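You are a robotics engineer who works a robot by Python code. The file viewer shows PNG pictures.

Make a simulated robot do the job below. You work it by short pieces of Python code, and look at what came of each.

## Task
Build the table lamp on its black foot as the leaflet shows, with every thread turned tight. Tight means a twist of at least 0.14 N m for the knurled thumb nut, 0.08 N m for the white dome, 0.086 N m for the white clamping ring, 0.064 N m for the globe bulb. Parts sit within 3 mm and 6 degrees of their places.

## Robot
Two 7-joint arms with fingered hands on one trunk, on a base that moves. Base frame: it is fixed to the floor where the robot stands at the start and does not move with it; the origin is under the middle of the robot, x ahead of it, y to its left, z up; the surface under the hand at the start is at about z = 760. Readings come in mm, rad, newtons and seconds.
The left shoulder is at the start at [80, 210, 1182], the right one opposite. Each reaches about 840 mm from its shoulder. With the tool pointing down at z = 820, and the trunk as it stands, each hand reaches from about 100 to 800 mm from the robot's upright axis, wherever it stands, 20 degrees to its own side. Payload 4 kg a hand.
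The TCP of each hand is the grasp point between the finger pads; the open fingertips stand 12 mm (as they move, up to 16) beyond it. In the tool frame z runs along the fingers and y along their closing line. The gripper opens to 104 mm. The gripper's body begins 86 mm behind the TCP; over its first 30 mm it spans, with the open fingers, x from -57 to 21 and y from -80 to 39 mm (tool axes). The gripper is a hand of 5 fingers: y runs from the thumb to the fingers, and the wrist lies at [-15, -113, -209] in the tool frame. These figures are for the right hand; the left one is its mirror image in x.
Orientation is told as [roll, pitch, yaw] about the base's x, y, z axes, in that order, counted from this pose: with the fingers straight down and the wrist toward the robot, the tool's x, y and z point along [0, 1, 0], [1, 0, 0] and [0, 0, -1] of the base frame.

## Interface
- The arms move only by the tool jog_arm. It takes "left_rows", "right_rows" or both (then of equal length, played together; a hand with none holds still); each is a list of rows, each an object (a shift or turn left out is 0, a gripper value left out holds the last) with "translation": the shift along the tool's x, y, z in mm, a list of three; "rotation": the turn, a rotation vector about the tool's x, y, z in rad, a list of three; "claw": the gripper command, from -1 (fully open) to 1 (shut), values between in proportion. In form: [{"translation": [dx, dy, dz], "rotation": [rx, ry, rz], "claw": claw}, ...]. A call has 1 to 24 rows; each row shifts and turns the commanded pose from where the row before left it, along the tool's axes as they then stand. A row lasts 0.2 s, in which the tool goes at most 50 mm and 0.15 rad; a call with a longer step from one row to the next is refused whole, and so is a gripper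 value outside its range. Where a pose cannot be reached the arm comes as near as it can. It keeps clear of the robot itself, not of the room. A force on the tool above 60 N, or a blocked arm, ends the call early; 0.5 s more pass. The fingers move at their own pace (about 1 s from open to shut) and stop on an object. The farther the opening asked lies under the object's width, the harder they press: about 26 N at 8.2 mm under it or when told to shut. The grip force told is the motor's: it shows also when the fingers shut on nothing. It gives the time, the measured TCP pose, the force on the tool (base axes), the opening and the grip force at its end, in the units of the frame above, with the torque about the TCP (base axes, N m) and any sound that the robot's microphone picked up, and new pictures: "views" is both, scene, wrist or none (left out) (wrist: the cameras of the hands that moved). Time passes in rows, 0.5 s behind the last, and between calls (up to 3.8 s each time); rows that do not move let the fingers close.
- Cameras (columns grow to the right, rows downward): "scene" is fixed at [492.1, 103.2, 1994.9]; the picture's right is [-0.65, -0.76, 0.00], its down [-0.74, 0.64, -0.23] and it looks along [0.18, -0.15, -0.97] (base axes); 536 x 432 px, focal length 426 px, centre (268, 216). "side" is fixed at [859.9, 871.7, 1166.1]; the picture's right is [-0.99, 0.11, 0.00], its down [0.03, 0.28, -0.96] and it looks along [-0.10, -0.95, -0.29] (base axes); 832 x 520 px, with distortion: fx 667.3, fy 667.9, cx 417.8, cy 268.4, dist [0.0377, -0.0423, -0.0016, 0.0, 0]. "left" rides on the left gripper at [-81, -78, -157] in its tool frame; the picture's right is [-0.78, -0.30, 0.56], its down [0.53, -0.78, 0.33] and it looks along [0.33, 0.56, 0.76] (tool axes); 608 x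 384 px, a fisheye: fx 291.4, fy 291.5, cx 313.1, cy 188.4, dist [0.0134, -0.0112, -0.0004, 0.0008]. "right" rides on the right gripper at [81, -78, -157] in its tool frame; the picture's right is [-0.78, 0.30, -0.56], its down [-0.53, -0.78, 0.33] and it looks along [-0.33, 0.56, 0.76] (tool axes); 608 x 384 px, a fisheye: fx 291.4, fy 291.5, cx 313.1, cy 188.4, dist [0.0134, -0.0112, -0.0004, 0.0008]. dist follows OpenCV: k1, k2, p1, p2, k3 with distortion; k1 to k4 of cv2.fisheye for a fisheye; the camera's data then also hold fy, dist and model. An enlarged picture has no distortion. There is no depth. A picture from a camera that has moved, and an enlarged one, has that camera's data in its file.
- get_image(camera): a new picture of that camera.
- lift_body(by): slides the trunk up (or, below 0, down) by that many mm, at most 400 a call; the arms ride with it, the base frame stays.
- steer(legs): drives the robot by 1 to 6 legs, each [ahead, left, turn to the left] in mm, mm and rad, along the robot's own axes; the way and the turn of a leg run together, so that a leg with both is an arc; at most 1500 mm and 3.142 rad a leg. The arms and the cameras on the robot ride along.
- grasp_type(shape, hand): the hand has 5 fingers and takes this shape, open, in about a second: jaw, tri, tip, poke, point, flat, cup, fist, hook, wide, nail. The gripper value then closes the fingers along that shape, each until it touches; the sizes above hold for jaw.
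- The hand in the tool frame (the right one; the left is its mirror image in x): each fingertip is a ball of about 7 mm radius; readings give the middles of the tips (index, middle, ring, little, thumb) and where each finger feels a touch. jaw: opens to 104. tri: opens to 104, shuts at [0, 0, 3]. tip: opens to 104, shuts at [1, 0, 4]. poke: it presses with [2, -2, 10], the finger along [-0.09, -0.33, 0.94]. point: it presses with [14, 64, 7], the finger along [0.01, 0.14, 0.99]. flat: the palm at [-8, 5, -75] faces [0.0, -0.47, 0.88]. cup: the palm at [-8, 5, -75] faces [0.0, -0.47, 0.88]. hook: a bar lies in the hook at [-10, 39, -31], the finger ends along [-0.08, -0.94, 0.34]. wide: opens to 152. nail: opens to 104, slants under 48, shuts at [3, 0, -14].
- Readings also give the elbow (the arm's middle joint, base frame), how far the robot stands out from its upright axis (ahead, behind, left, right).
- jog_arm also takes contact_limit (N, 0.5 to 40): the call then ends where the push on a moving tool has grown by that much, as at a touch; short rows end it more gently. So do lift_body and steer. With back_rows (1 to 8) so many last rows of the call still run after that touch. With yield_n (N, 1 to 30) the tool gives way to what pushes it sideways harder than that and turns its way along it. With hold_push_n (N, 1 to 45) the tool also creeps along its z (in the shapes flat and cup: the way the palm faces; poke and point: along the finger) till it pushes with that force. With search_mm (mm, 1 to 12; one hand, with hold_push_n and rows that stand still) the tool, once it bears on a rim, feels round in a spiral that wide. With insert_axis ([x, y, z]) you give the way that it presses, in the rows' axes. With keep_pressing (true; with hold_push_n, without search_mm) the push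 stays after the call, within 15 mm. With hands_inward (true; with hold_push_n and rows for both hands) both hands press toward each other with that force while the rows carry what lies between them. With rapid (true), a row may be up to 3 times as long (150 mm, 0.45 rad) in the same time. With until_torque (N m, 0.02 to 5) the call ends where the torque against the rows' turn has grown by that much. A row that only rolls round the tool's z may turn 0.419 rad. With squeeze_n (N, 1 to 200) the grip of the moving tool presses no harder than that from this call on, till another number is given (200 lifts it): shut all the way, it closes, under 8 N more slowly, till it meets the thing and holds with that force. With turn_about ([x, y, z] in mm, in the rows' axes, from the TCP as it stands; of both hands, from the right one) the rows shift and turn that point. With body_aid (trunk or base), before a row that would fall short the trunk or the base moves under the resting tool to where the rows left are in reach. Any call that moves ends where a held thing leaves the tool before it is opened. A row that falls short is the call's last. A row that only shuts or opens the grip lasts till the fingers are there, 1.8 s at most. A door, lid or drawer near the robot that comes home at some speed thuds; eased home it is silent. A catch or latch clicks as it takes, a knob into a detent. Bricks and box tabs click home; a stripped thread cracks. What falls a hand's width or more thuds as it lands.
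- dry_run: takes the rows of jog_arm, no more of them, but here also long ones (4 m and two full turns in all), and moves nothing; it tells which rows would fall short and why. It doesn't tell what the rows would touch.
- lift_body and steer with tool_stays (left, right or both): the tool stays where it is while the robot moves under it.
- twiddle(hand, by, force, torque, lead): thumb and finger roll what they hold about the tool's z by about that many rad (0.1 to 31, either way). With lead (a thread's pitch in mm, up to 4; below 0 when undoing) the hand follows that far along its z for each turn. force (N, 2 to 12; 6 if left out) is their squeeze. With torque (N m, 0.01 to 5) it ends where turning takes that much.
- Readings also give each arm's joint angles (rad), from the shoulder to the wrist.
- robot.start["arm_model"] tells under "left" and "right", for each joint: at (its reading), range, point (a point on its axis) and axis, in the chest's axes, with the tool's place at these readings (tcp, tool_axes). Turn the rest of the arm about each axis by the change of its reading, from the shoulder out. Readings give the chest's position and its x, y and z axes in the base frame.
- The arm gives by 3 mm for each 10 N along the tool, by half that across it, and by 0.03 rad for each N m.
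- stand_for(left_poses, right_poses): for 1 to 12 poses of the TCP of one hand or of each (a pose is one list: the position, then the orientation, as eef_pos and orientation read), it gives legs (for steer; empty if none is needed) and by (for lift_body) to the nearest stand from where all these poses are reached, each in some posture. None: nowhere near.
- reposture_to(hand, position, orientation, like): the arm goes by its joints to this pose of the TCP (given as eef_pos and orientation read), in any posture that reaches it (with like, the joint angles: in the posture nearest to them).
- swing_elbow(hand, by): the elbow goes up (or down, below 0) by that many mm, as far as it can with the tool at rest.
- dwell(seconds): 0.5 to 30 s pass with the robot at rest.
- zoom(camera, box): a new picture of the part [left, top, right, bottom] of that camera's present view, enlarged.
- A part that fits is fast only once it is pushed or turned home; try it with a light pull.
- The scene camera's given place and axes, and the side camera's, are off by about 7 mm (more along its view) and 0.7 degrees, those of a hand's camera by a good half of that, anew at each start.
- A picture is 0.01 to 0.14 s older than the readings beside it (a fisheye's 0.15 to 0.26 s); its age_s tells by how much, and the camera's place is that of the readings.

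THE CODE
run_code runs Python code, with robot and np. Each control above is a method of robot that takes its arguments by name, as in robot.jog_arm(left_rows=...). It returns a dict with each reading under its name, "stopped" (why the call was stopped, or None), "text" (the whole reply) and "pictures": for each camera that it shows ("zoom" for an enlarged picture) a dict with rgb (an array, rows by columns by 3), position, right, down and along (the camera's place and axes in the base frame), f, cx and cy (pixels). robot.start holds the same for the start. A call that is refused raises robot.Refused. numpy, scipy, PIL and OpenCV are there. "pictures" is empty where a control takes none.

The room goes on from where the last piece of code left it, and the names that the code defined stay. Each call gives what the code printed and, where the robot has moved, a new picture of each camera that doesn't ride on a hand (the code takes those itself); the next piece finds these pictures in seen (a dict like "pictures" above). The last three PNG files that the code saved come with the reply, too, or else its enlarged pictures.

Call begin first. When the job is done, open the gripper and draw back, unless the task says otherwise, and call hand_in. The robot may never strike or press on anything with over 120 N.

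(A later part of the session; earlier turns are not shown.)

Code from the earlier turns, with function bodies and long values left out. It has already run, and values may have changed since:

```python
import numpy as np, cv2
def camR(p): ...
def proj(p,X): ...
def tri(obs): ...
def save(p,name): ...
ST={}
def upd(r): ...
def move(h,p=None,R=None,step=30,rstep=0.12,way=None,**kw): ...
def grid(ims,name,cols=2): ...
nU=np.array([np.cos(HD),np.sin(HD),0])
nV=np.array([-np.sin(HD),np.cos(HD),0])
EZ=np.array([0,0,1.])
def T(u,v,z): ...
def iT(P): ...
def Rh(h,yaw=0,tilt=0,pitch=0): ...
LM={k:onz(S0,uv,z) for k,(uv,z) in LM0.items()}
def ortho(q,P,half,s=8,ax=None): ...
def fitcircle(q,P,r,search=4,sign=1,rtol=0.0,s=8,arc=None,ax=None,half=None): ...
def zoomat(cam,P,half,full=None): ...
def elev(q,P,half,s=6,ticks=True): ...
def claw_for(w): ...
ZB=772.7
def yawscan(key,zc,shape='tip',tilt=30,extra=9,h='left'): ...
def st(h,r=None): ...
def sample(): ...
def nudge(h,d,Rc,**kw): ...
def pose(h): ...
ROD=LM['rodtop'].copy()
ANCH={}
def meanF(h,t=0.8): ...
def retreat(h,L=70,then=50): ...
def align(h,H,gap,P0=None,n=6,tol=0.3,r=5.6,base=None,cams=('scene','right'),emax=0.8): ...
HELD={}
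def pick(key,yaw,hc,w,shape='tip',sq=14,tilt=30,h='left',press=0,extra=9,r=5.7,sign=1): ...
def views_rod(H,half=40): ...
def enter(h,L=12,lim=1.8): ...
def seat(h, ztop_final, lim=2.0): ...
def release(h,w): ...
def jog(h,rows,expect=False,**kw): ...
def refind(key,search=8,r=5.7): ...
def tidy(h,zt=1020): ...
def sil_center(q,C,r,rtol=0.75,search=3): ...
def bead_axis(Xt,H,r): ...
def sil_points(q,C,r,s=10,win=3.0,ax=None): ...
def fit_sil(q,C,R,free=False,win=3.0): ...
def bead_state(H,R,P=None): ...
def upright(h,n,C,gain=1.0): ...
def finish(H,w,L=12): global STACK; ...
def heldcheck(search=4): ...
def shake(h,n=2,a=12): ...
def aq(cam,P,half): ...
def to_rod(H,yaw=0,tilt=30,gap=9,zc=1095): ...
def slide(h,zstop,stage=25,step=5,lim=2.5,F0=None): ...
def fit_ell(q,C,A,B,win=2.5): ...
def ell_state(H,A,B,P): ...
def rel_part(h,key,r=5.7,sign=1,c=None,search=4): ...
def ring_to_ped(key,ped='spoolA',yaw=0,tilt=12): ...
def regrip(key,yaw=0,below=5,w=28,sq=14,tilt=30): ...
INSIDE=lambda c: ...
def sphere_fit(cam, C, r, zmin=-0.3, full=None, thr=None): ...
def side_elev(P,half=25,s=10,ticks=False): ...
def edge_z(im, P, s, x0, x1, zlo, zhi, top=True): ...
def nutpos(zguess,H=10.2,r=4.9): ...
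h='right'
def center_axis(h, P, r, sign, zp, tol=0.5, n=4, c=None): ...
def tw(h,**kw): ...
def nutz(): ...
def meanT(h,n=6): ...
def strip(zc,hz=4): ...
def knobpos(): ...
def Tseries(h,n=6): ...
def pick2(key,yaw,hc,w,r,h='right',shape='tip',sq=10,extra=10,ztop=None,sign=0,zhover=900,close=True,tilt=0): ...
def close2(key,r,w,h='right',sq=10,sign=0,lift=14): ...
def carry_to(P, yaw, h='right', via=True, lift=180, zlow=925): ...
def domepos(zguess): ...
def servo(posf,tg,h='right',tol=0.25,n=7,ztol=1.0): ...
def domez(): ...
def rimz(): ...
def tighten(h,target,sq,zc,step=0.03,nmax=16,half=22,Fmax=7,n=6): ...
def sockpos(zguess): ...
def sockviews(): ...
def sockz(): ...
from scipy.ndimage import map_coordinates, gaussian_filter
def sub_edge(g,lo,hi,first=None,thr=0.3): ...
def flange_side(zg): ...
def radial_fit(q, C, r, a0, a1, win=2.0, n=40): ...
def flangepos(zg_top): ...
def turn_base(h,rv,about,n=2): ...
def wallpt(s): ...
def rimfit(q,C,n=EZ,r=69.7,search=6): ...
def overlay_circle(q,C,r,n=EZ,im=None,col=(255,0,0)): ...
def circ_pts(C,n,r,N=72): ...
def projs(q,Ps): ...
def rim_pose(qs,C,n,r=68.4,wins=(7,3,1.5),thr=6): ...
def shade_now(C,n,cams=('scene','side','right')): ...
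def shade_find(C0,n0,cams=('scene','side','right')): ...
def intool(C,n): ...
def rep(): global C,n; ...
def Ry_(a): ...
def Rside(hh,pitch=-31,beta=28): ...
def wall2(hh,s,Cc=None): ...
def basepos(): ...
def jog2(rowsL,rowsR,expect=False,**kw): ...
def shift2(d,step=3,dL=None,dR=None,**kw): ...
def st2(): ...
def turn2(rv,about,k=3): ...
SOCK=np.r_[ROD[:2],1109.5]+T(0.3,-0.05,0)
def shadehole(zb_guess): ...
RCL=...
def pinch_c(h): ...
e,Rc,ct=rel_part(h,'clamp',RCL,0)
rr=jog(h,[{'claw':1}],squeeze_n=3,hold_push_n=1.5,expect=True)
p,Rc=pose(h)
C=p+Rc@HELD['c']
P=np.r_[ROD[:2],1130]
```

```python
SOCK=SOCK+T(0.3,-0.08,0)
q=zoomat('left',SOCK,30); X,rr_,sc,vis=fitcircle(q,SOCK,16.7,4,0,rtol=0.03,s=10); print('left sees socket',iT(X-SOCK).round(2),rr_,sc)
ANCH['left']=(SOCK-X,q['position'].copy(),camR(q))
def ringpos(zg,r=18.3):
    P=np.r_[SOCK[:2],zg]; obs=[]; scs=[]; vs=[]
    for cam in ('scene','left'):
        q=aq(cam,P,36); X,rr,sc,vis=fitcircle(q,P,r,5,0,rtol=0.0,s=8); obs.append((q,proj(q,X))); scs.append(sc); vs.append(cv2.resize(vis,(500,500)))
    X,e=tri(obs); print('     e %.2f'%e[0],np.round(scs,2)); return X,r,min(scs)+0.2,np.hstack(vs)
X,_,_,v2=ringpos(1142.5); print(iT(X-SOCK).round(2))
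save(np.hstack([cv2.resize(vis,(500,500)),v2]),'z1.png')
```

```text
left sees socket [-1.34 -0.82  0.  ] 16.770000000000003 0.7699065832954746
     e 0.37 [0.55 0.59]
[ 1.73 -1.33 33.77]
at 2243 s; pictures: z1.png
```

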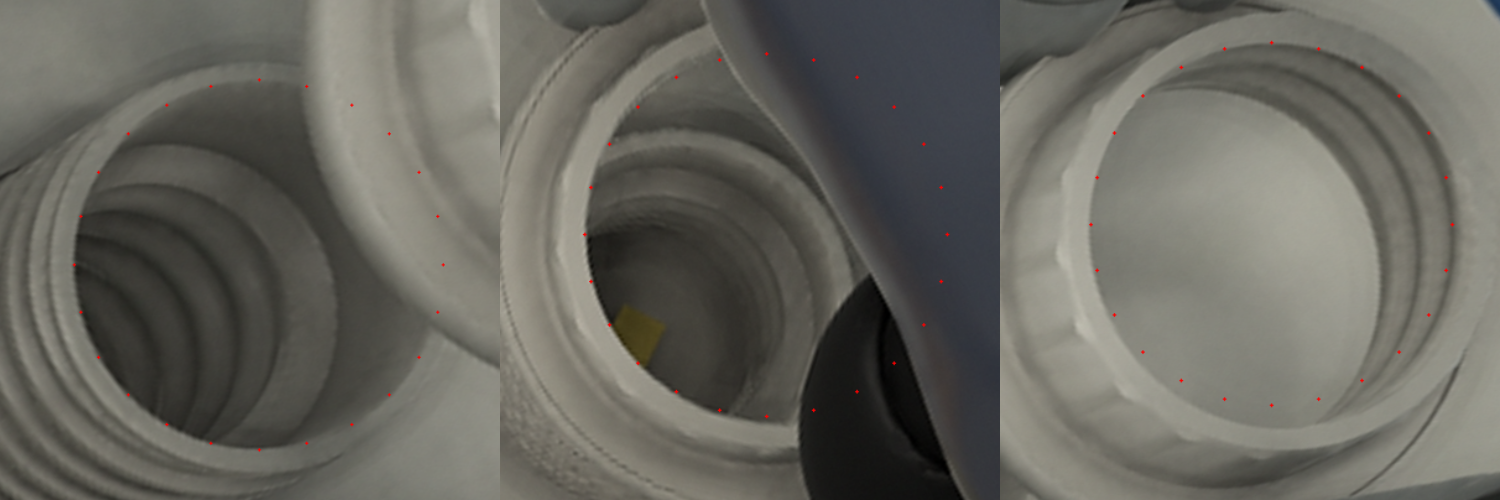

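```python
def groove_fit(q,P,r,search=4,s=10,rfree=False):
    half=r+search+3; im=ortho(q,P,half,s,(-nV,-nU)); g=im.astype(float).mean(2); n=g.shape[0]; c0=(n-1)/2
    ridge=np.clip(gaussian_filter(g,4.0)-gaussian_filter(g,1.2),-1.5,3.0); ridge[gaussian_filter(g,5)<75]=0
    a=np.linspace(0,2*np.pi,240,endpoint=False); ca,sa=np.cos(a),np.sin(a)
    def sc(dx,dy,rr): 
        f=lambda r2: map_coordinates(ridge,[c0+(dy+r2*sa)*s,c0+(dx+r2*ca)*s],order=1)
        return (f(rr)-0.5*np.abs(f(rr-0.7)-f(rr+0.7))).mean()
    rs=np.arange(r-1.0,r+1.01,0.2) if rfree else [r]
    best=max((sc(dx,dy,rr),dx,dy,rr) for dx in np.arange(-search,search+.01,0.25) for dy in np.arange(-search,search+.01,0.25) for rr in rs)
    rs=np.arange(best[3]-0.2,best[3]+0.21,0.05) if rfree else [r]
    best=max((sc(dx,dy,rr),dx,dy,rr) for dx in best[1]+np.arange(-.25,.26,0.05) for dy in best[2]+np.arange(-.25,.26,0.05) for rr in rs)
    _,dx,dy,rr=best; vis=im.copy()
    for t in a[::8]: cv2.circle(vis,(int(c0+(dx+rr*np.cos(t))*s),int(c0+(dy+rr*np.sin(t))*s)),1,(255,0,0),-1)
    return P-dx*nV-dy*nU,rr,best[0],vis
vs=[]
for cam in ('scene','left'):
    P=np.r_[SOCK[:2],1137.6]; q=aq(cam,P,36); X,rr_,sc,vis=groove_fit(q,P,25.8,rfree=True); print(cam,iT(X-SOCK).round(2),rr_,sc); vs.append(vis)
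grid(vs,'z1.png',2)
```

```text
scene [ 1.75 -2.55 28.1 ] 27.0 0.8794960023767392
left [ 0.35 -4.2  28.1 ] 25.400000000000002 0.3067824437591972
at 2243 s; pictures: z1.png
```

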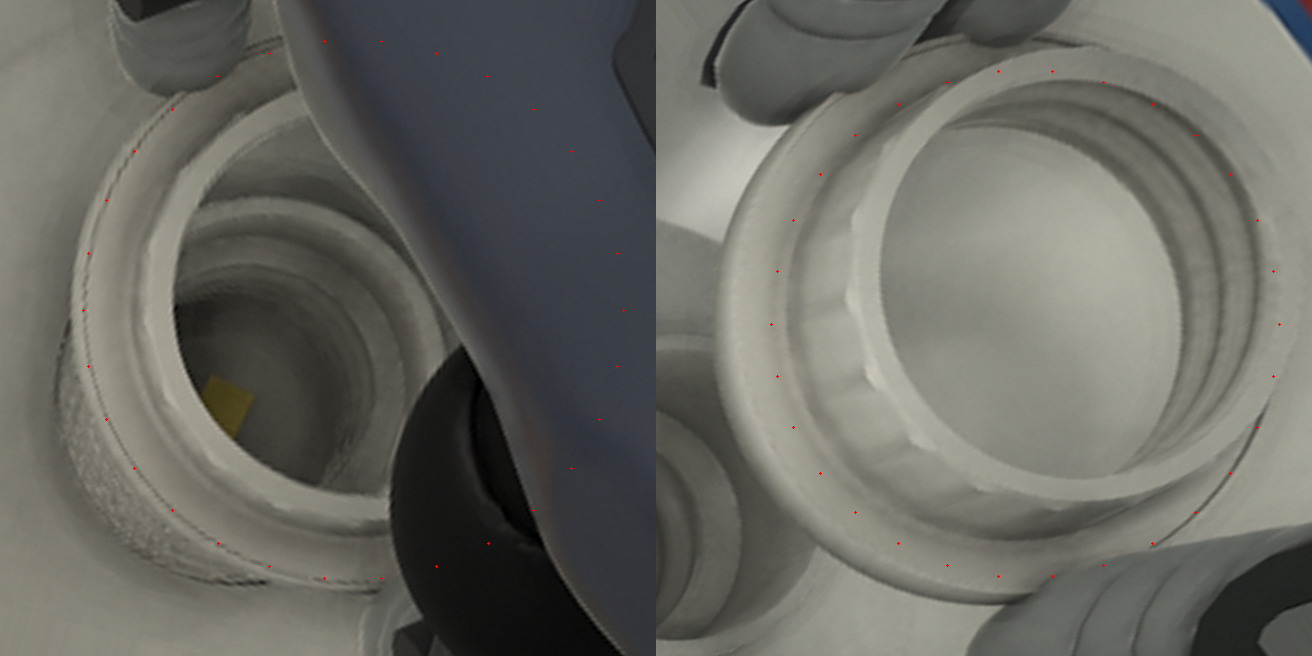

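```python
p,Rc=pose(h); ZOFF=1143.0-(p+Rc@HELD['c'])[2]; print(ZOFF)
def ringpos(zg):
    p,Rc=pose(h); zt=(p+Rc@HELD['c'])[2]+ZOFF
    P=np.r_[SOCK[:2],zt-5.4]; q=aq('scene',P,36); X,rr,sc,vis=groove_fit(q,P,27.15,search=3.5)
    return X+5.4*EZ,rr,sc+0.1,vis
X,vis=servo(ringpos,np.r_[SOCK[:2],1138],tol=0.6,n=3,ztol=2)
im0=side_elev(np.r_[ROD[:2],1130],40,7,True)[0]
X,vis=servo(ringpos,SOCK+(8+2)*EZ,tol=0.35,n=8,ztol=1.2)
grid([im0,cv2.resize(vis,(560,560)),zoomat('left',SOCK,40)['rgb']],'z1.png',3)
```

```text
0.40307884180629117
  off [ 1.9  -2.75  5.  ] r 27.15 sc 1.15
  off [-0.65  0.2  -0.8 ] r 27.15 sc 1.14
  off [-0.65 -0.25 -0.42] r 27.15 sc 1.15
  off [-0.35  0.1   0.47] r 27.15 sc 1.16
  off [-0.4   0.1  18.97] r 27.15 sc 1.16
  off [ 0.6   0.35 -0.41] r 27.15 sc 0.99
  off [-0.25 -0.    0.39] r 27.15 sc 1.06
at 2247 s; pictures: scene, side, z1.png
```

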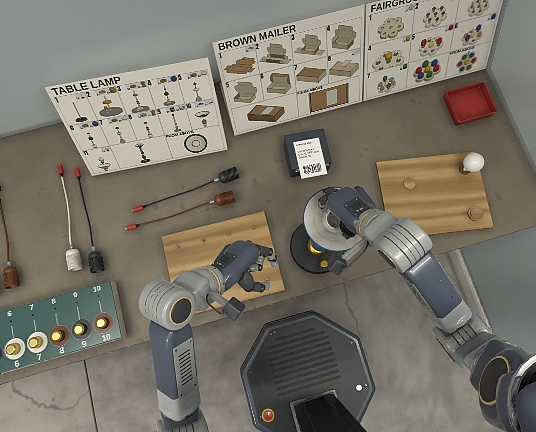

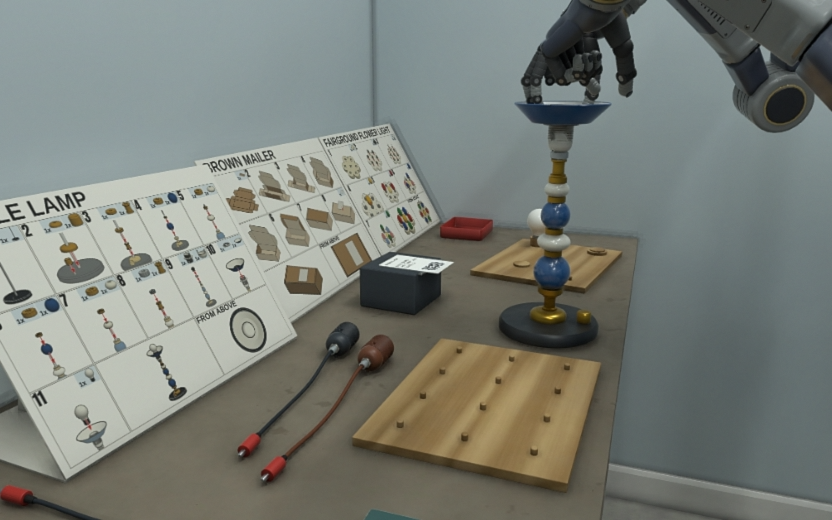

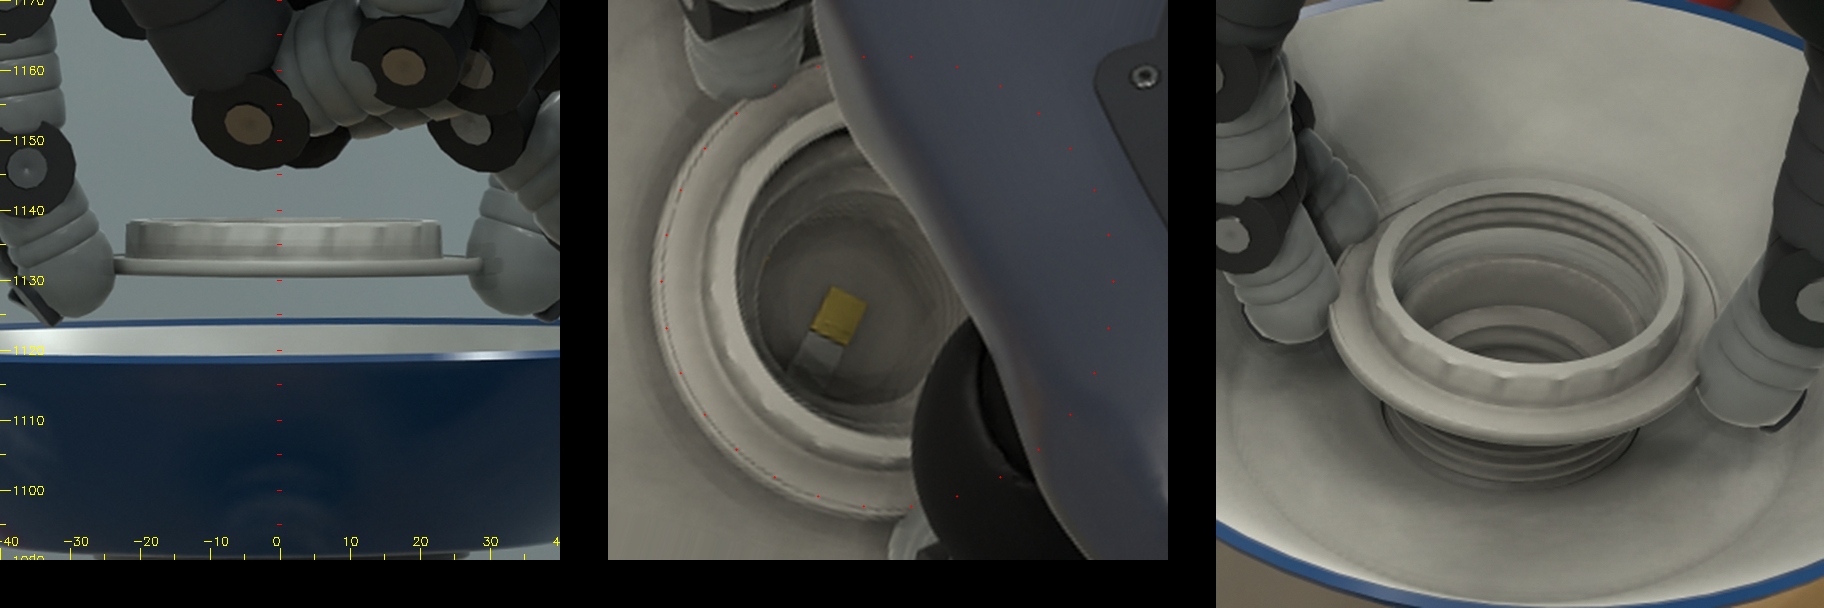

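```python
rr=jog(h,[{'translation':[0,0,0.5]}]*17,contact_limit=1.6,expect=True); st(h,rr); print(iT(meanF(h)).round(2))
X,_,sc,vis=ringpos(0); print(iT(X-SOCK).round(2),'bottom rel. socket top %.1f'%(X[2]-8-SOCK[2]))
def lelev(zc=1105,half=36,s=9):
    P=np.r_[SOCK[:2],zc]; return elev(aq('left',P,half*1.15),P,half,s)
grid([cv2.resize(vis,(608,608)),zoomat('left',SOCK,40)['rgb']],'z1.png',2)
```

```text
right pos [ 547.5 -126.2 1107.4] ori [ 0.002 -0.004 -0.183] F [0.5, 0.8, -0.6] T [0.02, 0.02, 0.0] open 50.5 gf 7.2
   tips [8.8, 31.8, 3.7] [-9.1, 32.3, 4.2] [-0.4, -34.8, 3.2] touch [[6.8, 26.8, 4.4], [-7.6, 26.3, 4.0], None, None, [-0.2, -29.9, 3.1]] meanF None
[-0.45  0.56  0.04]
[ 0.05 -0.35  0.01] bottom rel. socket top -8.0
at 2252 s; pictures: scene, side, z1.png
```

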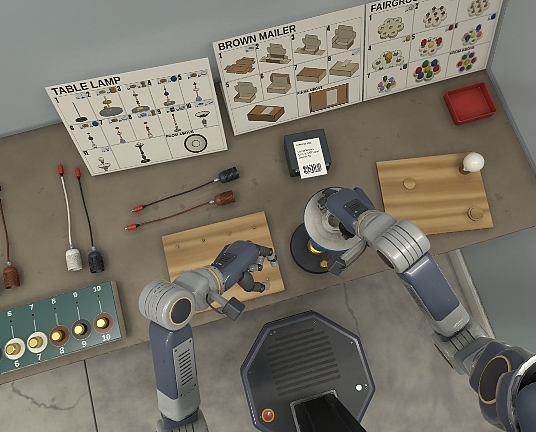

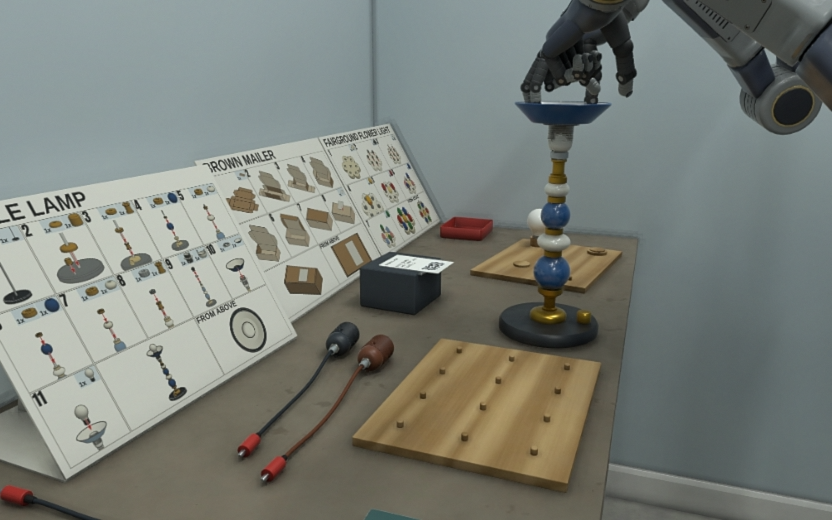

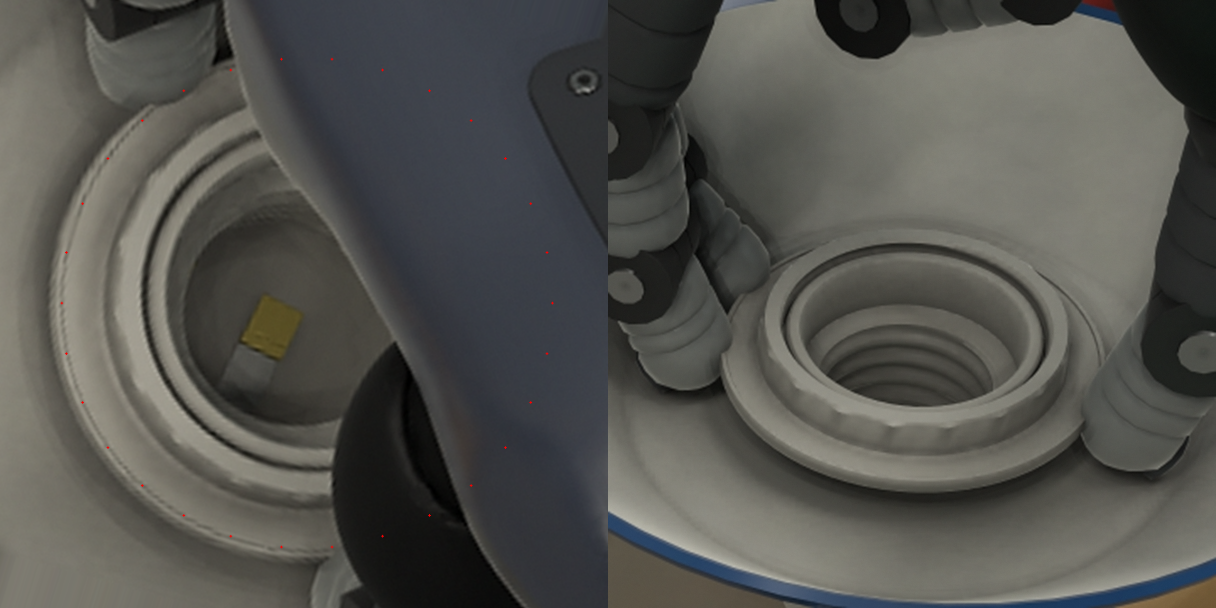

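```python
rr=jog(h,[{'claw':claw_for(61)}],squeeze_n=200); st(h,rr)
jog(h,[{'translation':[0,0,-3]}]*10,contact_limit=2.5)
def ringz():
    # height of the collar's top from the left camera: fit the collar's outer/inner edges on the lamp's axis
    q=aq('left',SOCK-5*EZ,40); g=gaussian_filter(q['rgb'].astype(float).mean(2),0.8); gy,gx=np.gradient(g); m=np.hypot(gx,gy); best=[]
    az=np.degrees(np.arctan2(*(iT(q['position']-SOCK)[[1,0]]))); a=np.radians(np.linspace(az-50,az+50,60))
    for z in np.arange(1093,1105,0.1):
        Ps=np.r_[SOCK[:2],z]+28.0*(np.cos(a)[:,None]*nU+np.sin(a)[:,None]*nV); uv=projs(q,Ps); best.append((map_coordinates(m,[uv[:,1],uv[:,0]],order=1).mean(),z))
    return max(best),q
b,q=ringz(); print(b)
grid([q['rgb'],lelev(1103,36,8.4),zoomat('scene',SOCK,40)['rgb']],'z1.png',3)
```

```text
right pos [ 547.5 -126.5 1108.1] ori [ 0.002 -0.004 -0.183] F [1.5, -0.2, 1.4] T [0.0, -0.01, 0.02] open 60.0 gf 0.1
   tips [8.4, 36.2, 3.8] [-7.5, 36.8, 3.4] [0.1, -38.1, 2.7] touch [[13.1, 38.5, 12.0], [-12.6, 42.3, 7.5], None, None, [3.1, -42.6, 12.2]] meanF [0.28, 0.09, 0.5]
(np.float64(11.557681059382428), np.float64(1103.1999999999907))
at 2256 s; pictures: scene, side, z1.png
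```

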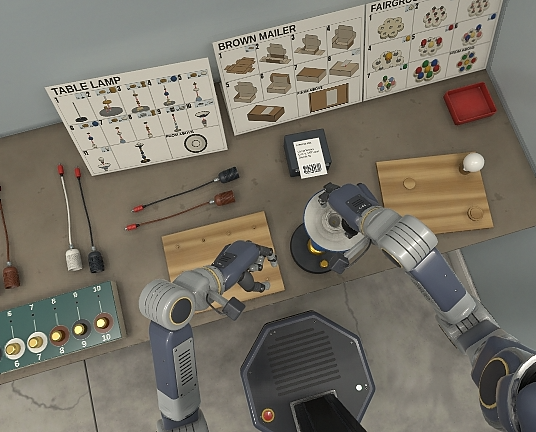

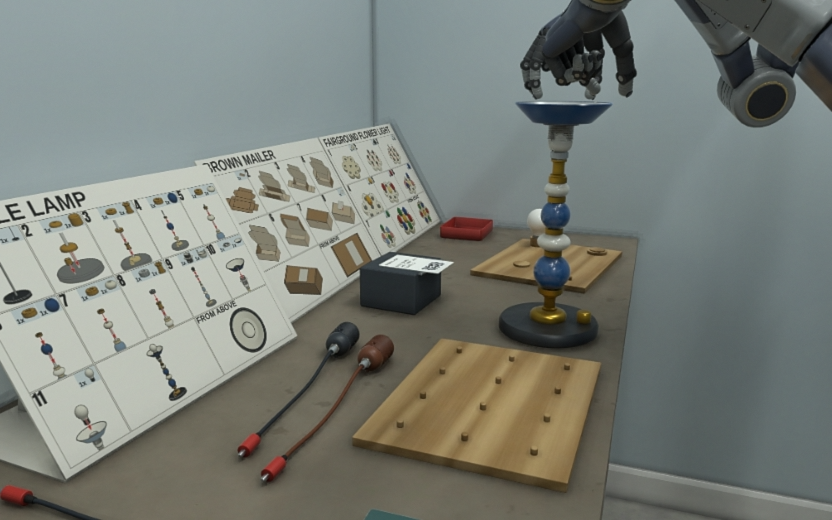

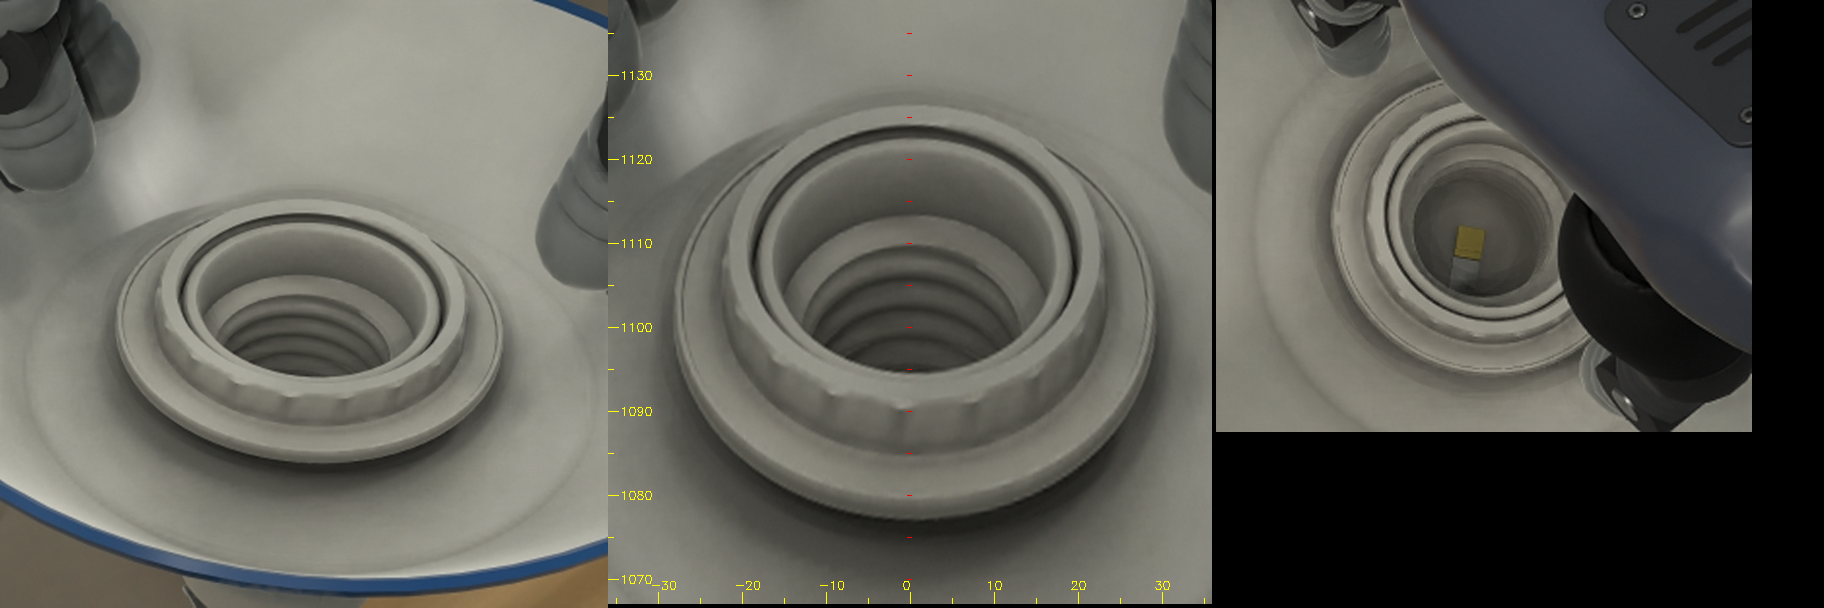

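```python
import inspect
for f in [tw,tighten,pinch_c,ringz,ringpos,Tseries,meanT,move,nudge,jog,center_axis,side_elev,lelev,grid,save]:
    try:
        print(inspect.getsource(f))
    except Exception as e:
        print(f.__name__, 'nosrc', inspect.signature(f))
st()
```

```text
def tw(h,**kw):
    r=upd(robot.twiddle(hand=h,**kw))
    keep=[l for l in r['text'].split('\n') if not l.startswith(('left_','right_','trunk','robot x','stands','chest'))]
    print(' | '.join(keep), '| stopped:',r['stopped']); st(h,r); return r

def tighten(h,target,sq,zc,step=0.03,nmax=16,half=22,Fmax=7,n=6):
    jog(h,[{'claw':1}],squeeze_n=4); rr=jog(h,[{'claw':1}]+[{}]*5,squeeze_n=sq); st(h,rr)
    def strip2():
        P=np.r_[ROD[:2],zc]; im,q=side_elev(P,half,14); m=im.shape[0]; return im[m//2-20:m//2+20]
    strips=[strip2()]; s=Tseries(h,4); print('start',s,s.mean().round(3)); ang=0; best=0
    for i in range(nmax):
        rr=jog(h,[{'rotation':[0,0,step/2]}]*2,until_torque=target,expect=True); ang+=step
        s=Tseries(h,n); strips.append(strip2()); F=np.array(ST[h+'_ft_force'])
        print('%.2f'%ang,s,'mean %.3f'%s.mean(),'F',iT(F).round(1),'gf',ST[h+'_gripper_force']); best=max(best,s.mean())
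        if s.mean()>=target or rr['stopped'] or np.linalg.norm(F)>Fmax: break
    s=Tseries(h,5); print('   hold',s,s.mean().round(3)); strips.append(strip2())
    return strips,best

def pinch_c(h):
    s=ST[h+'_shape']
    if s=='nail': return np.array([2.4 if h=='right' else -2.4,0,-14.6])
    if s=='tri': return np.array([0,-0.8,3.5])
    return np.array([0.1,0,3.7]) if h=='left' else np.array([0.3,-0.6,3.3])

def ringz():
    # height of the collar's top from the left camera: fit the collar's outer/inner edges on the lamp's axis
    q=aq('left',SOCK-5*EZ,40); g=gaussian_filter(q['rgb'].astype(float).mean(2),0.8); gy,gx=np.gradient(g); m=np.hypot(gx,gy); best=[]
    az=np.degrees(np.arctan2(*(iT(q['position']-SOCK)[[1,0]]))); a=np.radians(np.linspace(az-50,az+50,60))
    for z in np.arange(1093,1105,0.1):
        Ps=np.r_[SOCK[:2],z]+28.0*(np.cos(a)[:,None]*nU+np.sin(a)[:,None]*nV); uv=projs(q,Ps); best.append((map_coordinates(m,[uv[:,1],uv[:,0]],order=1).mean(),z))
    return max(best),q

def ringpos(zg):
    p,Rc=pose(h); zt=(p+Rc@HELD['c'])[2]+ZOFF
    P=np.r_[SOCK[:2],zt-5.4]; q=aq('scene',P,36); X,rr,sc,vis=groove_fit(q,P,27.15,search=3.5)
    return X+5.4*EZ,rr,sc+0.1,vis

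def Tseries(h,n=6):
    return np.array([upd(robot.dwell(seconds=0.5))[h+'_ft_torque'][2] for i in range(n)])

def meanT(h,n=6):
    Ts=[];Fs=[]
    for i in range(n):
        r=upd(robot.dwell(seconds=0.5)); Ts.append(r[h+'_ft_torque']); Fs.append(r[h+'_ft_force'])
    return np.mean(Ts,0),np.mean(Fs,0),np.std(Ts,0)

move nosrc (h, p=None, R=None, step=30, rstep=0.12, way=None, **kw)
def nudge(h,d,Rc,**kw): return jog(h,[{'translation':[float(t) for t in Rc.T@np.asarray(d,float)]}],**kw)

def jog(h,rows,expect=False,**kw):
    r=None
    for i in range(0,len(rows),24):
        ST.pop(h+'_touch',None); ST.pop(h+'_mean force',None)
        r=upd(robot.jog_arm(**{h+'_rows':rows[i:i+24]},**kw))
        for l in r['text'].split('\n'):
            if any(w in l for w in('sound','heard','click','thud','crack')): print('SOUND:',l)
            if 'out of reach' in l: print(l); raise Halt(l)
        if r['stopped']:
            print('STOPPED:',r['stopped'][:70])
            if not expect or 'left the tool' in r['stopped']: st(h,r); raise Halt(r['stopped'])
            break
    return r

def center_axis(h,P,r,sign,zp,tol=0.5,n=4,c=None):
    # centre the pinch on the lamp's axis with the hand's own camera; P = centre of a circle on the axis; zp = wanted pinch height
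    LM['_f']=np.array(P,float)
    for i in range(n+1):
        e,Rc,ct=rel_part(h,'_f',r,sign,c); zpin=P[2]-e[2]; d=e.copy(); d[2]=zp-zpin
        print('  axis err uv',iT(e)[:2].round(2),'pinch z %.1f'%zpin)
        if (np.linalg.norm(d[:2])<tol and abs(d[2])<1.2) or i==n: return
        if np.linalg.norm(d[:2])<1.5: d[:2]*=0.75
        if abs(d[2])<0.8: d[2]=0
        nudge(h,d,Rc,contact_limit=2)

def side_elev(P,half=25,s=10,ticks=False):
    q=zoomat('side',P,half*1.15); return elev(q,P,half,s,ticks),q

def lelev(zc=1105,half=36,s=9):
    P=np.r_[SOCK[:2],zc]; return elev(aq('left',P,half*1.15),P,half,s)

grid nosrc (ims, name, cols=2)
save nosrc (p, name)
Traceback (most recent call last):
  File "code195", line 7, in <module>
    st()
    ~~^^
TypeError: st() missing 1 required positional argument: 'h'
at 2256 s; pictures: none, as the robot has not moved
```

```python
r=upd(robot.dwell(seconds=0.5)); print(r['text'])
im1,q=side_elev(np.r_[SOCK[:2],1112],45,8,True)
im2=lelev(1105,45,8)
q3=zoomat('right',SOCK,50); q4=zoomat('scene',SOCK,60)
grid([im1,im2,q3['rgb'],q4['rgb']],'a.png',2)
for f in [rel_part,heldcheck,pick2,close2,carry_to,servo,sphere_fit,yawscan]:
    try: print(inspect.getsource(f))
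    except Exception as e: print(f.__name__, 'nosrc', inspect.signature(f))
```

```text
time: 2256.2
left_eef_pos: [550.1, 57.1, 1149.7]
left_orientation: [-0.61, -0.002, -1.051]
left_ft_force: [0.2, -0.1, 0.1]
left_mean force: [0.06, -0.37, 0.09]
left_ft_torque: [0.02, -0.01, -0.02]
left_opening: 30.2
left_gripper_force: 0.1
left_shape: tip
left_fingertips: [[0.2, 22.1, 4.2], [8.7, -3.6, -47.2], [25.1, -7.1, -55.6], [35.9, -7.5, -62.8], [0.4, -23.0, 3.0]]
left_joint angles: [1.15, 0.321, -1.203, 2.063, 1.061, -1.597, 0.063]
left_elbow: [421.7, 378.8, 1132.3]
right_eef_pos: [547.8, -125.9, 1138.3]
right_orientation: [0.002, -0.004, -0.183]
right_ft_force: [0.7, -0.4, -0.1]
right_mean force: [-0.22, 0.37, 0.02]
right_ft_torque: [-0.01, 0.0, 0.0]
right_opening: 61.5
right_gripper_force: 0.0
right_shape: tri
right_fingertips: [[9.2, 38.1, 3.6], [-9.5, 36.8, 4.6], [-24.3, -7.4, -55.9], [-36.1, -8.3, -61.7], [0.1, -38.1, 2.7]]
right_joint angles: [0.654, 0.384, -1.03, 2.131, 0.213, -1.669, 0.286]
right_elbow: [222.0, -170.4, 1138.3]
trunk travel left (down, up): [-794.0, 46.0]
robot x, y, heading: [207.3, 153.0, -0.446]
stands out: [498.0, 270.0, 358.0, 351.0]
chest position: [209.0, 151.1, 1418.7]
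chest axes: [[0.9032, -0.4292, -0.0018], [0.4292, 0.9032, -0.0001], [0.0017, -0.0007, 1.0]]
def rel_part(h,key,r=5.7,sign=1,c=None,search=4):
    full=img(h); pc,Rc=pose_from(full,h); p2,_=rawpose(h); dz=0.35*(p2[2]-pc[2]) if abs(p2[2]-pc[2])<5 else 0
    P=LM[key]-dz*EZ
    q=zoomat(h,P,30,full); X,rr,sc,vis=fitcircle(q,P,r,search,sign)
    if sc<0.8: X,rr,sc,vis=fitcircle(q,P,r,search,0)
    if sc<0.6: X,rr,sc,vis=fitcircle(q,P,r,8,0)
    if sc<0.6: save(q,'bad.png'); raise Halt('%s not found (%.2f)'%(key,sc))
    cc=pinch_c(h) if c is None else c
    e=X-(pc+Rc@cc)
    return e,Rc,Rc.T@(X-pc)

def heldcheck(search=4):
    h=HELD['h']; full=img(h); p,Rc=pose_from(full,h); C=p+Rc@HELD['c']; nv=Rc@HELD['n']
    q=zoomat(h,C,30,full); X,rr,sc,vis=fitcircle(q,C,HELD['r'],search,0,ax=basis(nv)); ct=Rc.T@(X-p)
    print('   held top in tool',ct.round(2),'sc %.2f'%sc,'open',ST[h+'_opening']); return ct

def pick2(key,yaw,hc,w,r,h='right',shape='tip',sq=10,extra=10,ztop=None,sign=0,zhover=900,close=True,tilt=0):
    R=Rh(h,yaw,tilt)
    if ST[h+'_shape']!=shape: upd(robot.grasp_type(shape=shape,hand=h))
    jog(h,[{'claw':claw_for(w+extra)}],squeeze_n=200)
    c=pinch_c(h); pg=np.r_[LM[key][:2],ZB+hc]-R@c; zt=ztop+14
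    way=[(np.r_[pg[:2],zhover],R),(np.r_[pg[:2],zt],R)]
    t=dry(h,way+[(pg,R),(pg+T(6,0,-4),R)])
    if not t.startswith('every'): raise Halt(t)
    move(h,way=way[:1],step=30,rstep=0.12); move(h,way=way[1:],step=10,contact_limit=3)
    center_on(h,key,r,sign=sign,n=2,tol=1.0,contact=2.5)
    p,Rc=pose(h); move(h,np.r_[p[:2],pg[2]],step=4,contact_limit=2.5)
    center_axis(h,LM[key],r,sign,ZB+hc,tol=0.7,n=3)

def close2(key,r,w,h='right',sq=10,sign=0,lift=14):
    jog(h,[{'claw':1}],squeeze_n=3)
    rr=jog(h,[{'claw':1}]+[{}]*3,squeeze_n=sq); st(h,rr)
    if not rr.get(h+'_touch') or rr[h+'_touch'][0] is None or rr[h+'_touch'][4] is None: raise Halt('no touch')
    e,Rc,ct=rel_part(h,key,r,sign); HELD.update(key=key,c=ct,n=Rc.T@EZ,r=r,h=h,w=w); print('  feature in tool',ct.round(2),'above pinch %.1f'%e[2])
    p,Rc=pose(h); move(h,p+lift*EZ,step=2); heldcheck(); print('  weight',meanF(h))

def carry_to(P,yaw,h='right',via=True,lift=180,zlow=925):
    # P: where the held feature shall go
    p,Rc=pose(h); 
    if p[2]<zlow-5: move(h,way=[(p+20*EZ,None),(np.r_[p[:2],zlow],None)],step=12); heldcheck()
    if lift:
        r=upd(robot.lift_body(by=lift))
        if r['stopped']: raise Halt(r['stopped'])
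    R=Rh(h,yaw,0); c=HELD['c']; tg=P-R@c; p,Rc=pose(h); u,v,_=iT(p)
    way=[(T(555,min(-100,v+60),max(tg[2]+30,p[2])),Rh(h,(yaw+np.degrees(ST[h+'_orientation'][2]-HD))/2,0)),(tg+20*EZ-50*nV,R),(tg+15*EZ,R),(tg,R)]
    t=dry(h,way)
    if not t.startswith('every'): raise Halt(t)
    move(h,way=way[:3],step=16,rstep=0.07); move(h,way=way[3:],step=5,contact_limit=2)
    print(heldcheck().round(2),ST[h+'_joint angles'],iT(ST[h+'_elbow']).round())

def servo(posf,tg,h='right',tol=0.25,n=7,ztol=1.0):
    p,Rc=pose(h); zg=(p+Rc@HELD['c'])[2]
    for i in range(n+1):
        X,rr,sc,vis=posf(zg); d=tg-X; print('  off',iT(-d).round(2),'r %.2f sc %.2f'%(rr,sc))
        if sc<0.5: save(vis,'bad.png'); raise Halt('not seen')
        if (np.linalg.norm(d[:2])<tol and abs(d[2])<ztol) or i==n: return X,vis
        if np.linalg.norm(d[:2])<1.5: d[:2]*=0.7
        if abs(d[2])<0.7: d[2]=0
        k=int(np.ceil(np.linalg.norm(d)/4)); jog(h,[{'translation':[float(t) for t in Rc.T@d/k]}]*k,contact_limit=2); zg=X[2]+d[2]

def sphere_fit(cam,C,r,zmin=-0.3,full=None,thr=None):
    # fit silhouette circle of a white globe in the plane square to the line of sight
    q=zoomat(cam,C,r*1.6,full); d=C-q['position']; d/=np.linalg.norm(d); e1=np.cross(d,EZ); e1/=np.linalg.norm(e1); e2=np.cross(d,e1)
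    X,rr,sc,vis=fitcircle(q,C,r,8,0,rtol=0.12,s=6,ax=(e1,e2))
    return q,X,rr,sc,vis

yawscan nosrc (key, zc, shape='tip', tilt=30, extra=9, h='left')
at 2256 s; pictures: scene, side, a.png
```

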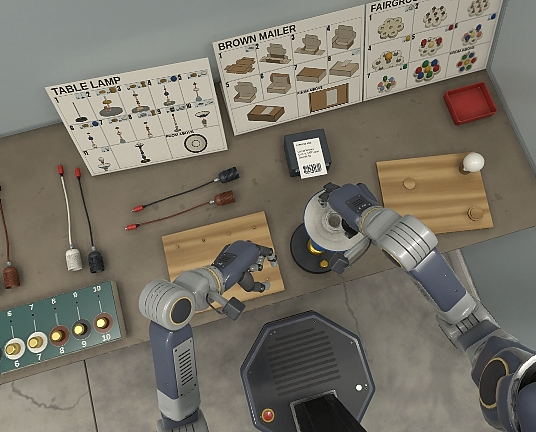

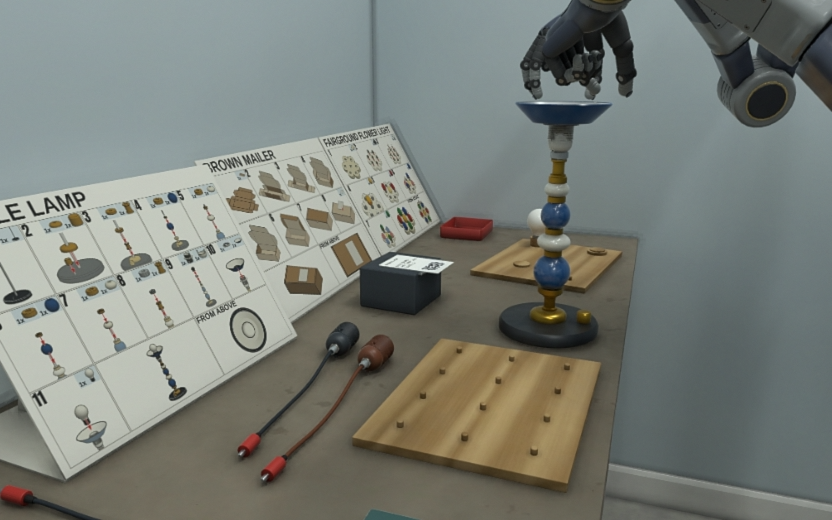

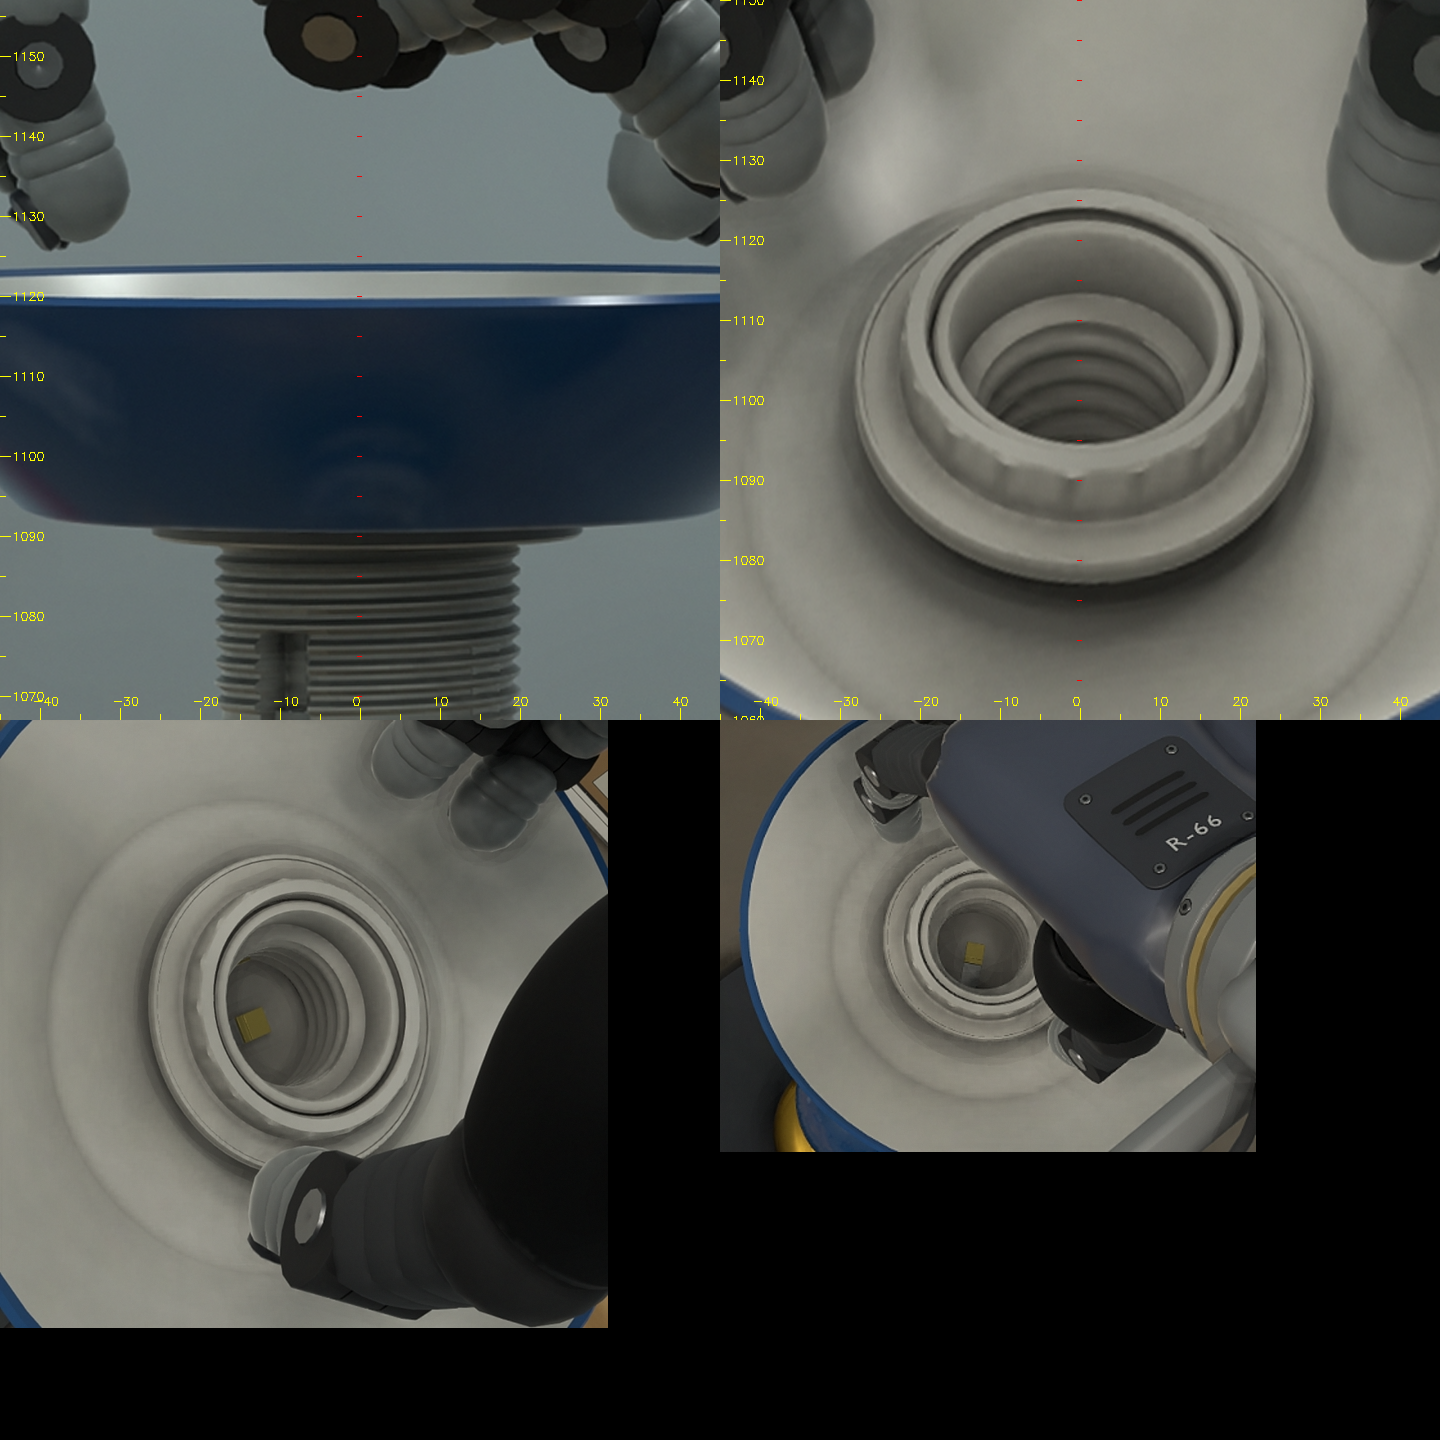

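```python
h='right'
p,Rc=pose(h); move(h,p+18*EZ,step=6)
upd(robot.grasp_type(shape='tip',hand=h)); r=jog(h,[{'claw':claw_for(56)}],squeeze_n=200); st(h,r); print(ST['right_fingertips'])
p,Rc=pose(h); move(h,np.r_[p[:2],1122],step=5,contact_limit=2)
center_axis(h,SOCK,16.7,0,1116,tol=0.4,n=4)
st(h); print(ringz()[0])
im2=lelev(1108,45,8); q3=zoomat('right',SOCK,50); q4=zoomat('scene',SOCK,60)
grid([im2,q3['rgb'],q4['rgb']],'a.png',3)
```

```text
right pos [ 548.6 -126.3 1155.7] ori [ 0.002 -0.004 -0.183] F [0.7, 0.0, 0.2] T [0.0, -0.03, 0.02] open 54.7 gf 0.0
   tips [-0.2, 34.1, 3.7] [-8.8, -3.7, -46.9] [-0.2, -36.2, 3.1] touch None meanF [0.02, 0.1, -0.16]
[[-0.2, 34.1, 3.7], [-8.8, -3.7, -46.9], [-24.3, -6.7, -55.4], [-37.5, -8.0, -61.2], [-0.2, -36.2, 3.1]]
  axis err uv [ 0.1  -0.24] pinch z 1119.2
  axis err uv [ 0.71 -0.2 ] pinch z 1115.7
  axis err uv [ 0.46 -0.67] pinch z 1115.6
  axis err uv [-1.13  0.38] pinch z 1115.1
  axis err uv [-0.92 -0.24] pinch z 1115.5
right pos [ 546.2 -126.3 1119.8] ori [ 0.002 -0.004 -0.183] F [-0.2, 0.5, -0.8] T [0.02, 0.0, 0.0] open 54.7 gf 0.0
   tips [-0.2, 34.1, 3.7] [-8.8, -3.7, -46.9] [-0.2, -36.2, 3.1] touch None meanF None
(np.float64(12.143595909518776), np.float64(1103.1999999999907))
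at 2264 s; pictures: scene, side
```

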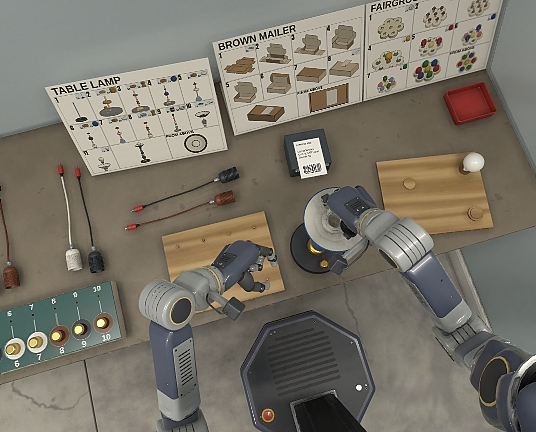

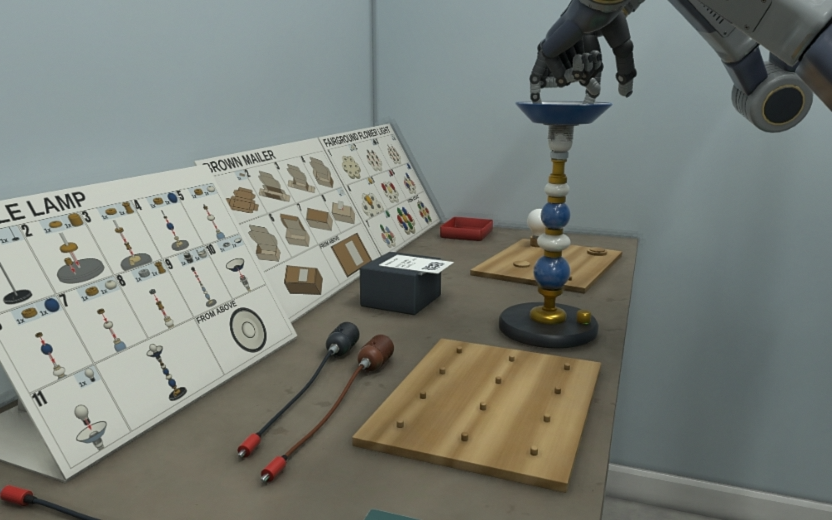

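```python
p,Rc=pose(h); r=nudge(h,T(-0.7,-0.1,-3.2),Rc,contact_limit=1.5); st(h,r)
cW=np.array([-0.2,-1.0,3.4]); LM['_f']=SOCK.copy()
e,Rc,ct=rel_part(h,'_f',16.7,0,cW); print('axis from pinch',iT(e).round(2))
im2=lelev(1108,45,8); q3=zoomat('right',SOCK,50); q4=zoomat('scene',SOCK,60)
grid([im2,q3['rgb'],q4['rgb']],'a.png',3)
```

```text
right pos [ 545.7 -126.  1117.1] ori [ 0.002 -0.004 -0.181] F [0.5, -0.5, -0.4] T [0.0, 0.01, -0.03] open 54.7 gf 0.0
   tips [-0.2, 34.1, 3.7] [-8.8, -3.7, -46.9] [-0.2, -36.2, 3.1] touch None meanF None
axis from pinch [ 0.37  1.19 -3.67]
at 2265 s; pictures: scene, side
```

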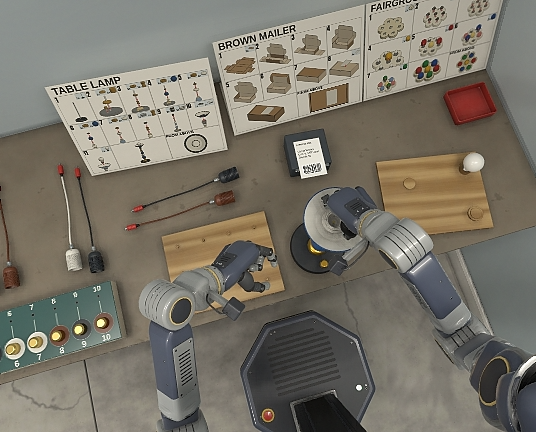

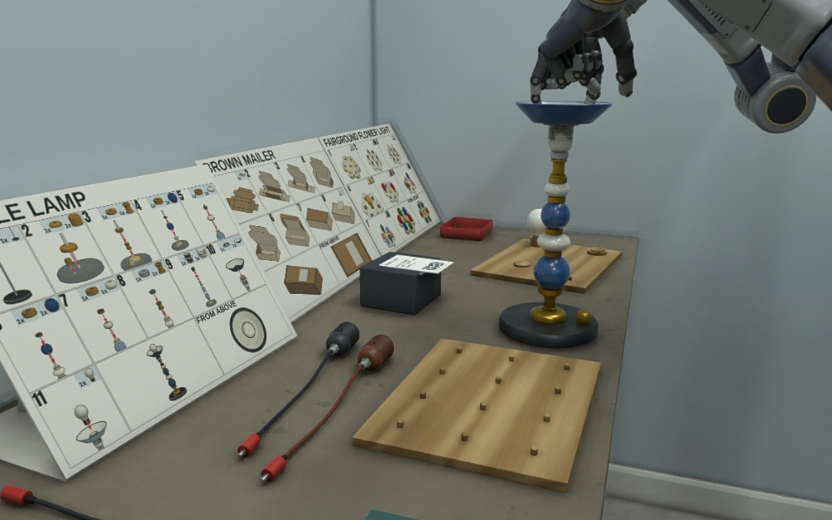

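```python
grid([im2,q3['rgb'],q4['rgb']],'a.png',2)
for i in range(2):
    e,Rc,ct=rel_part(h,'_f',16.7,0,cW); print('axis from pinch',iT(e).round(2))
print(iT(pose(h)[0]+pose(h)[1]@cW))
```

```text
axis from pinch [ 0.37  1.23 -3.67]
axis from pinch [ 0.37  1.23 -3.67]
[ 546.25906677  121.02460229 1113.1657436 ]
at 2265 s; pictures: a.png
```

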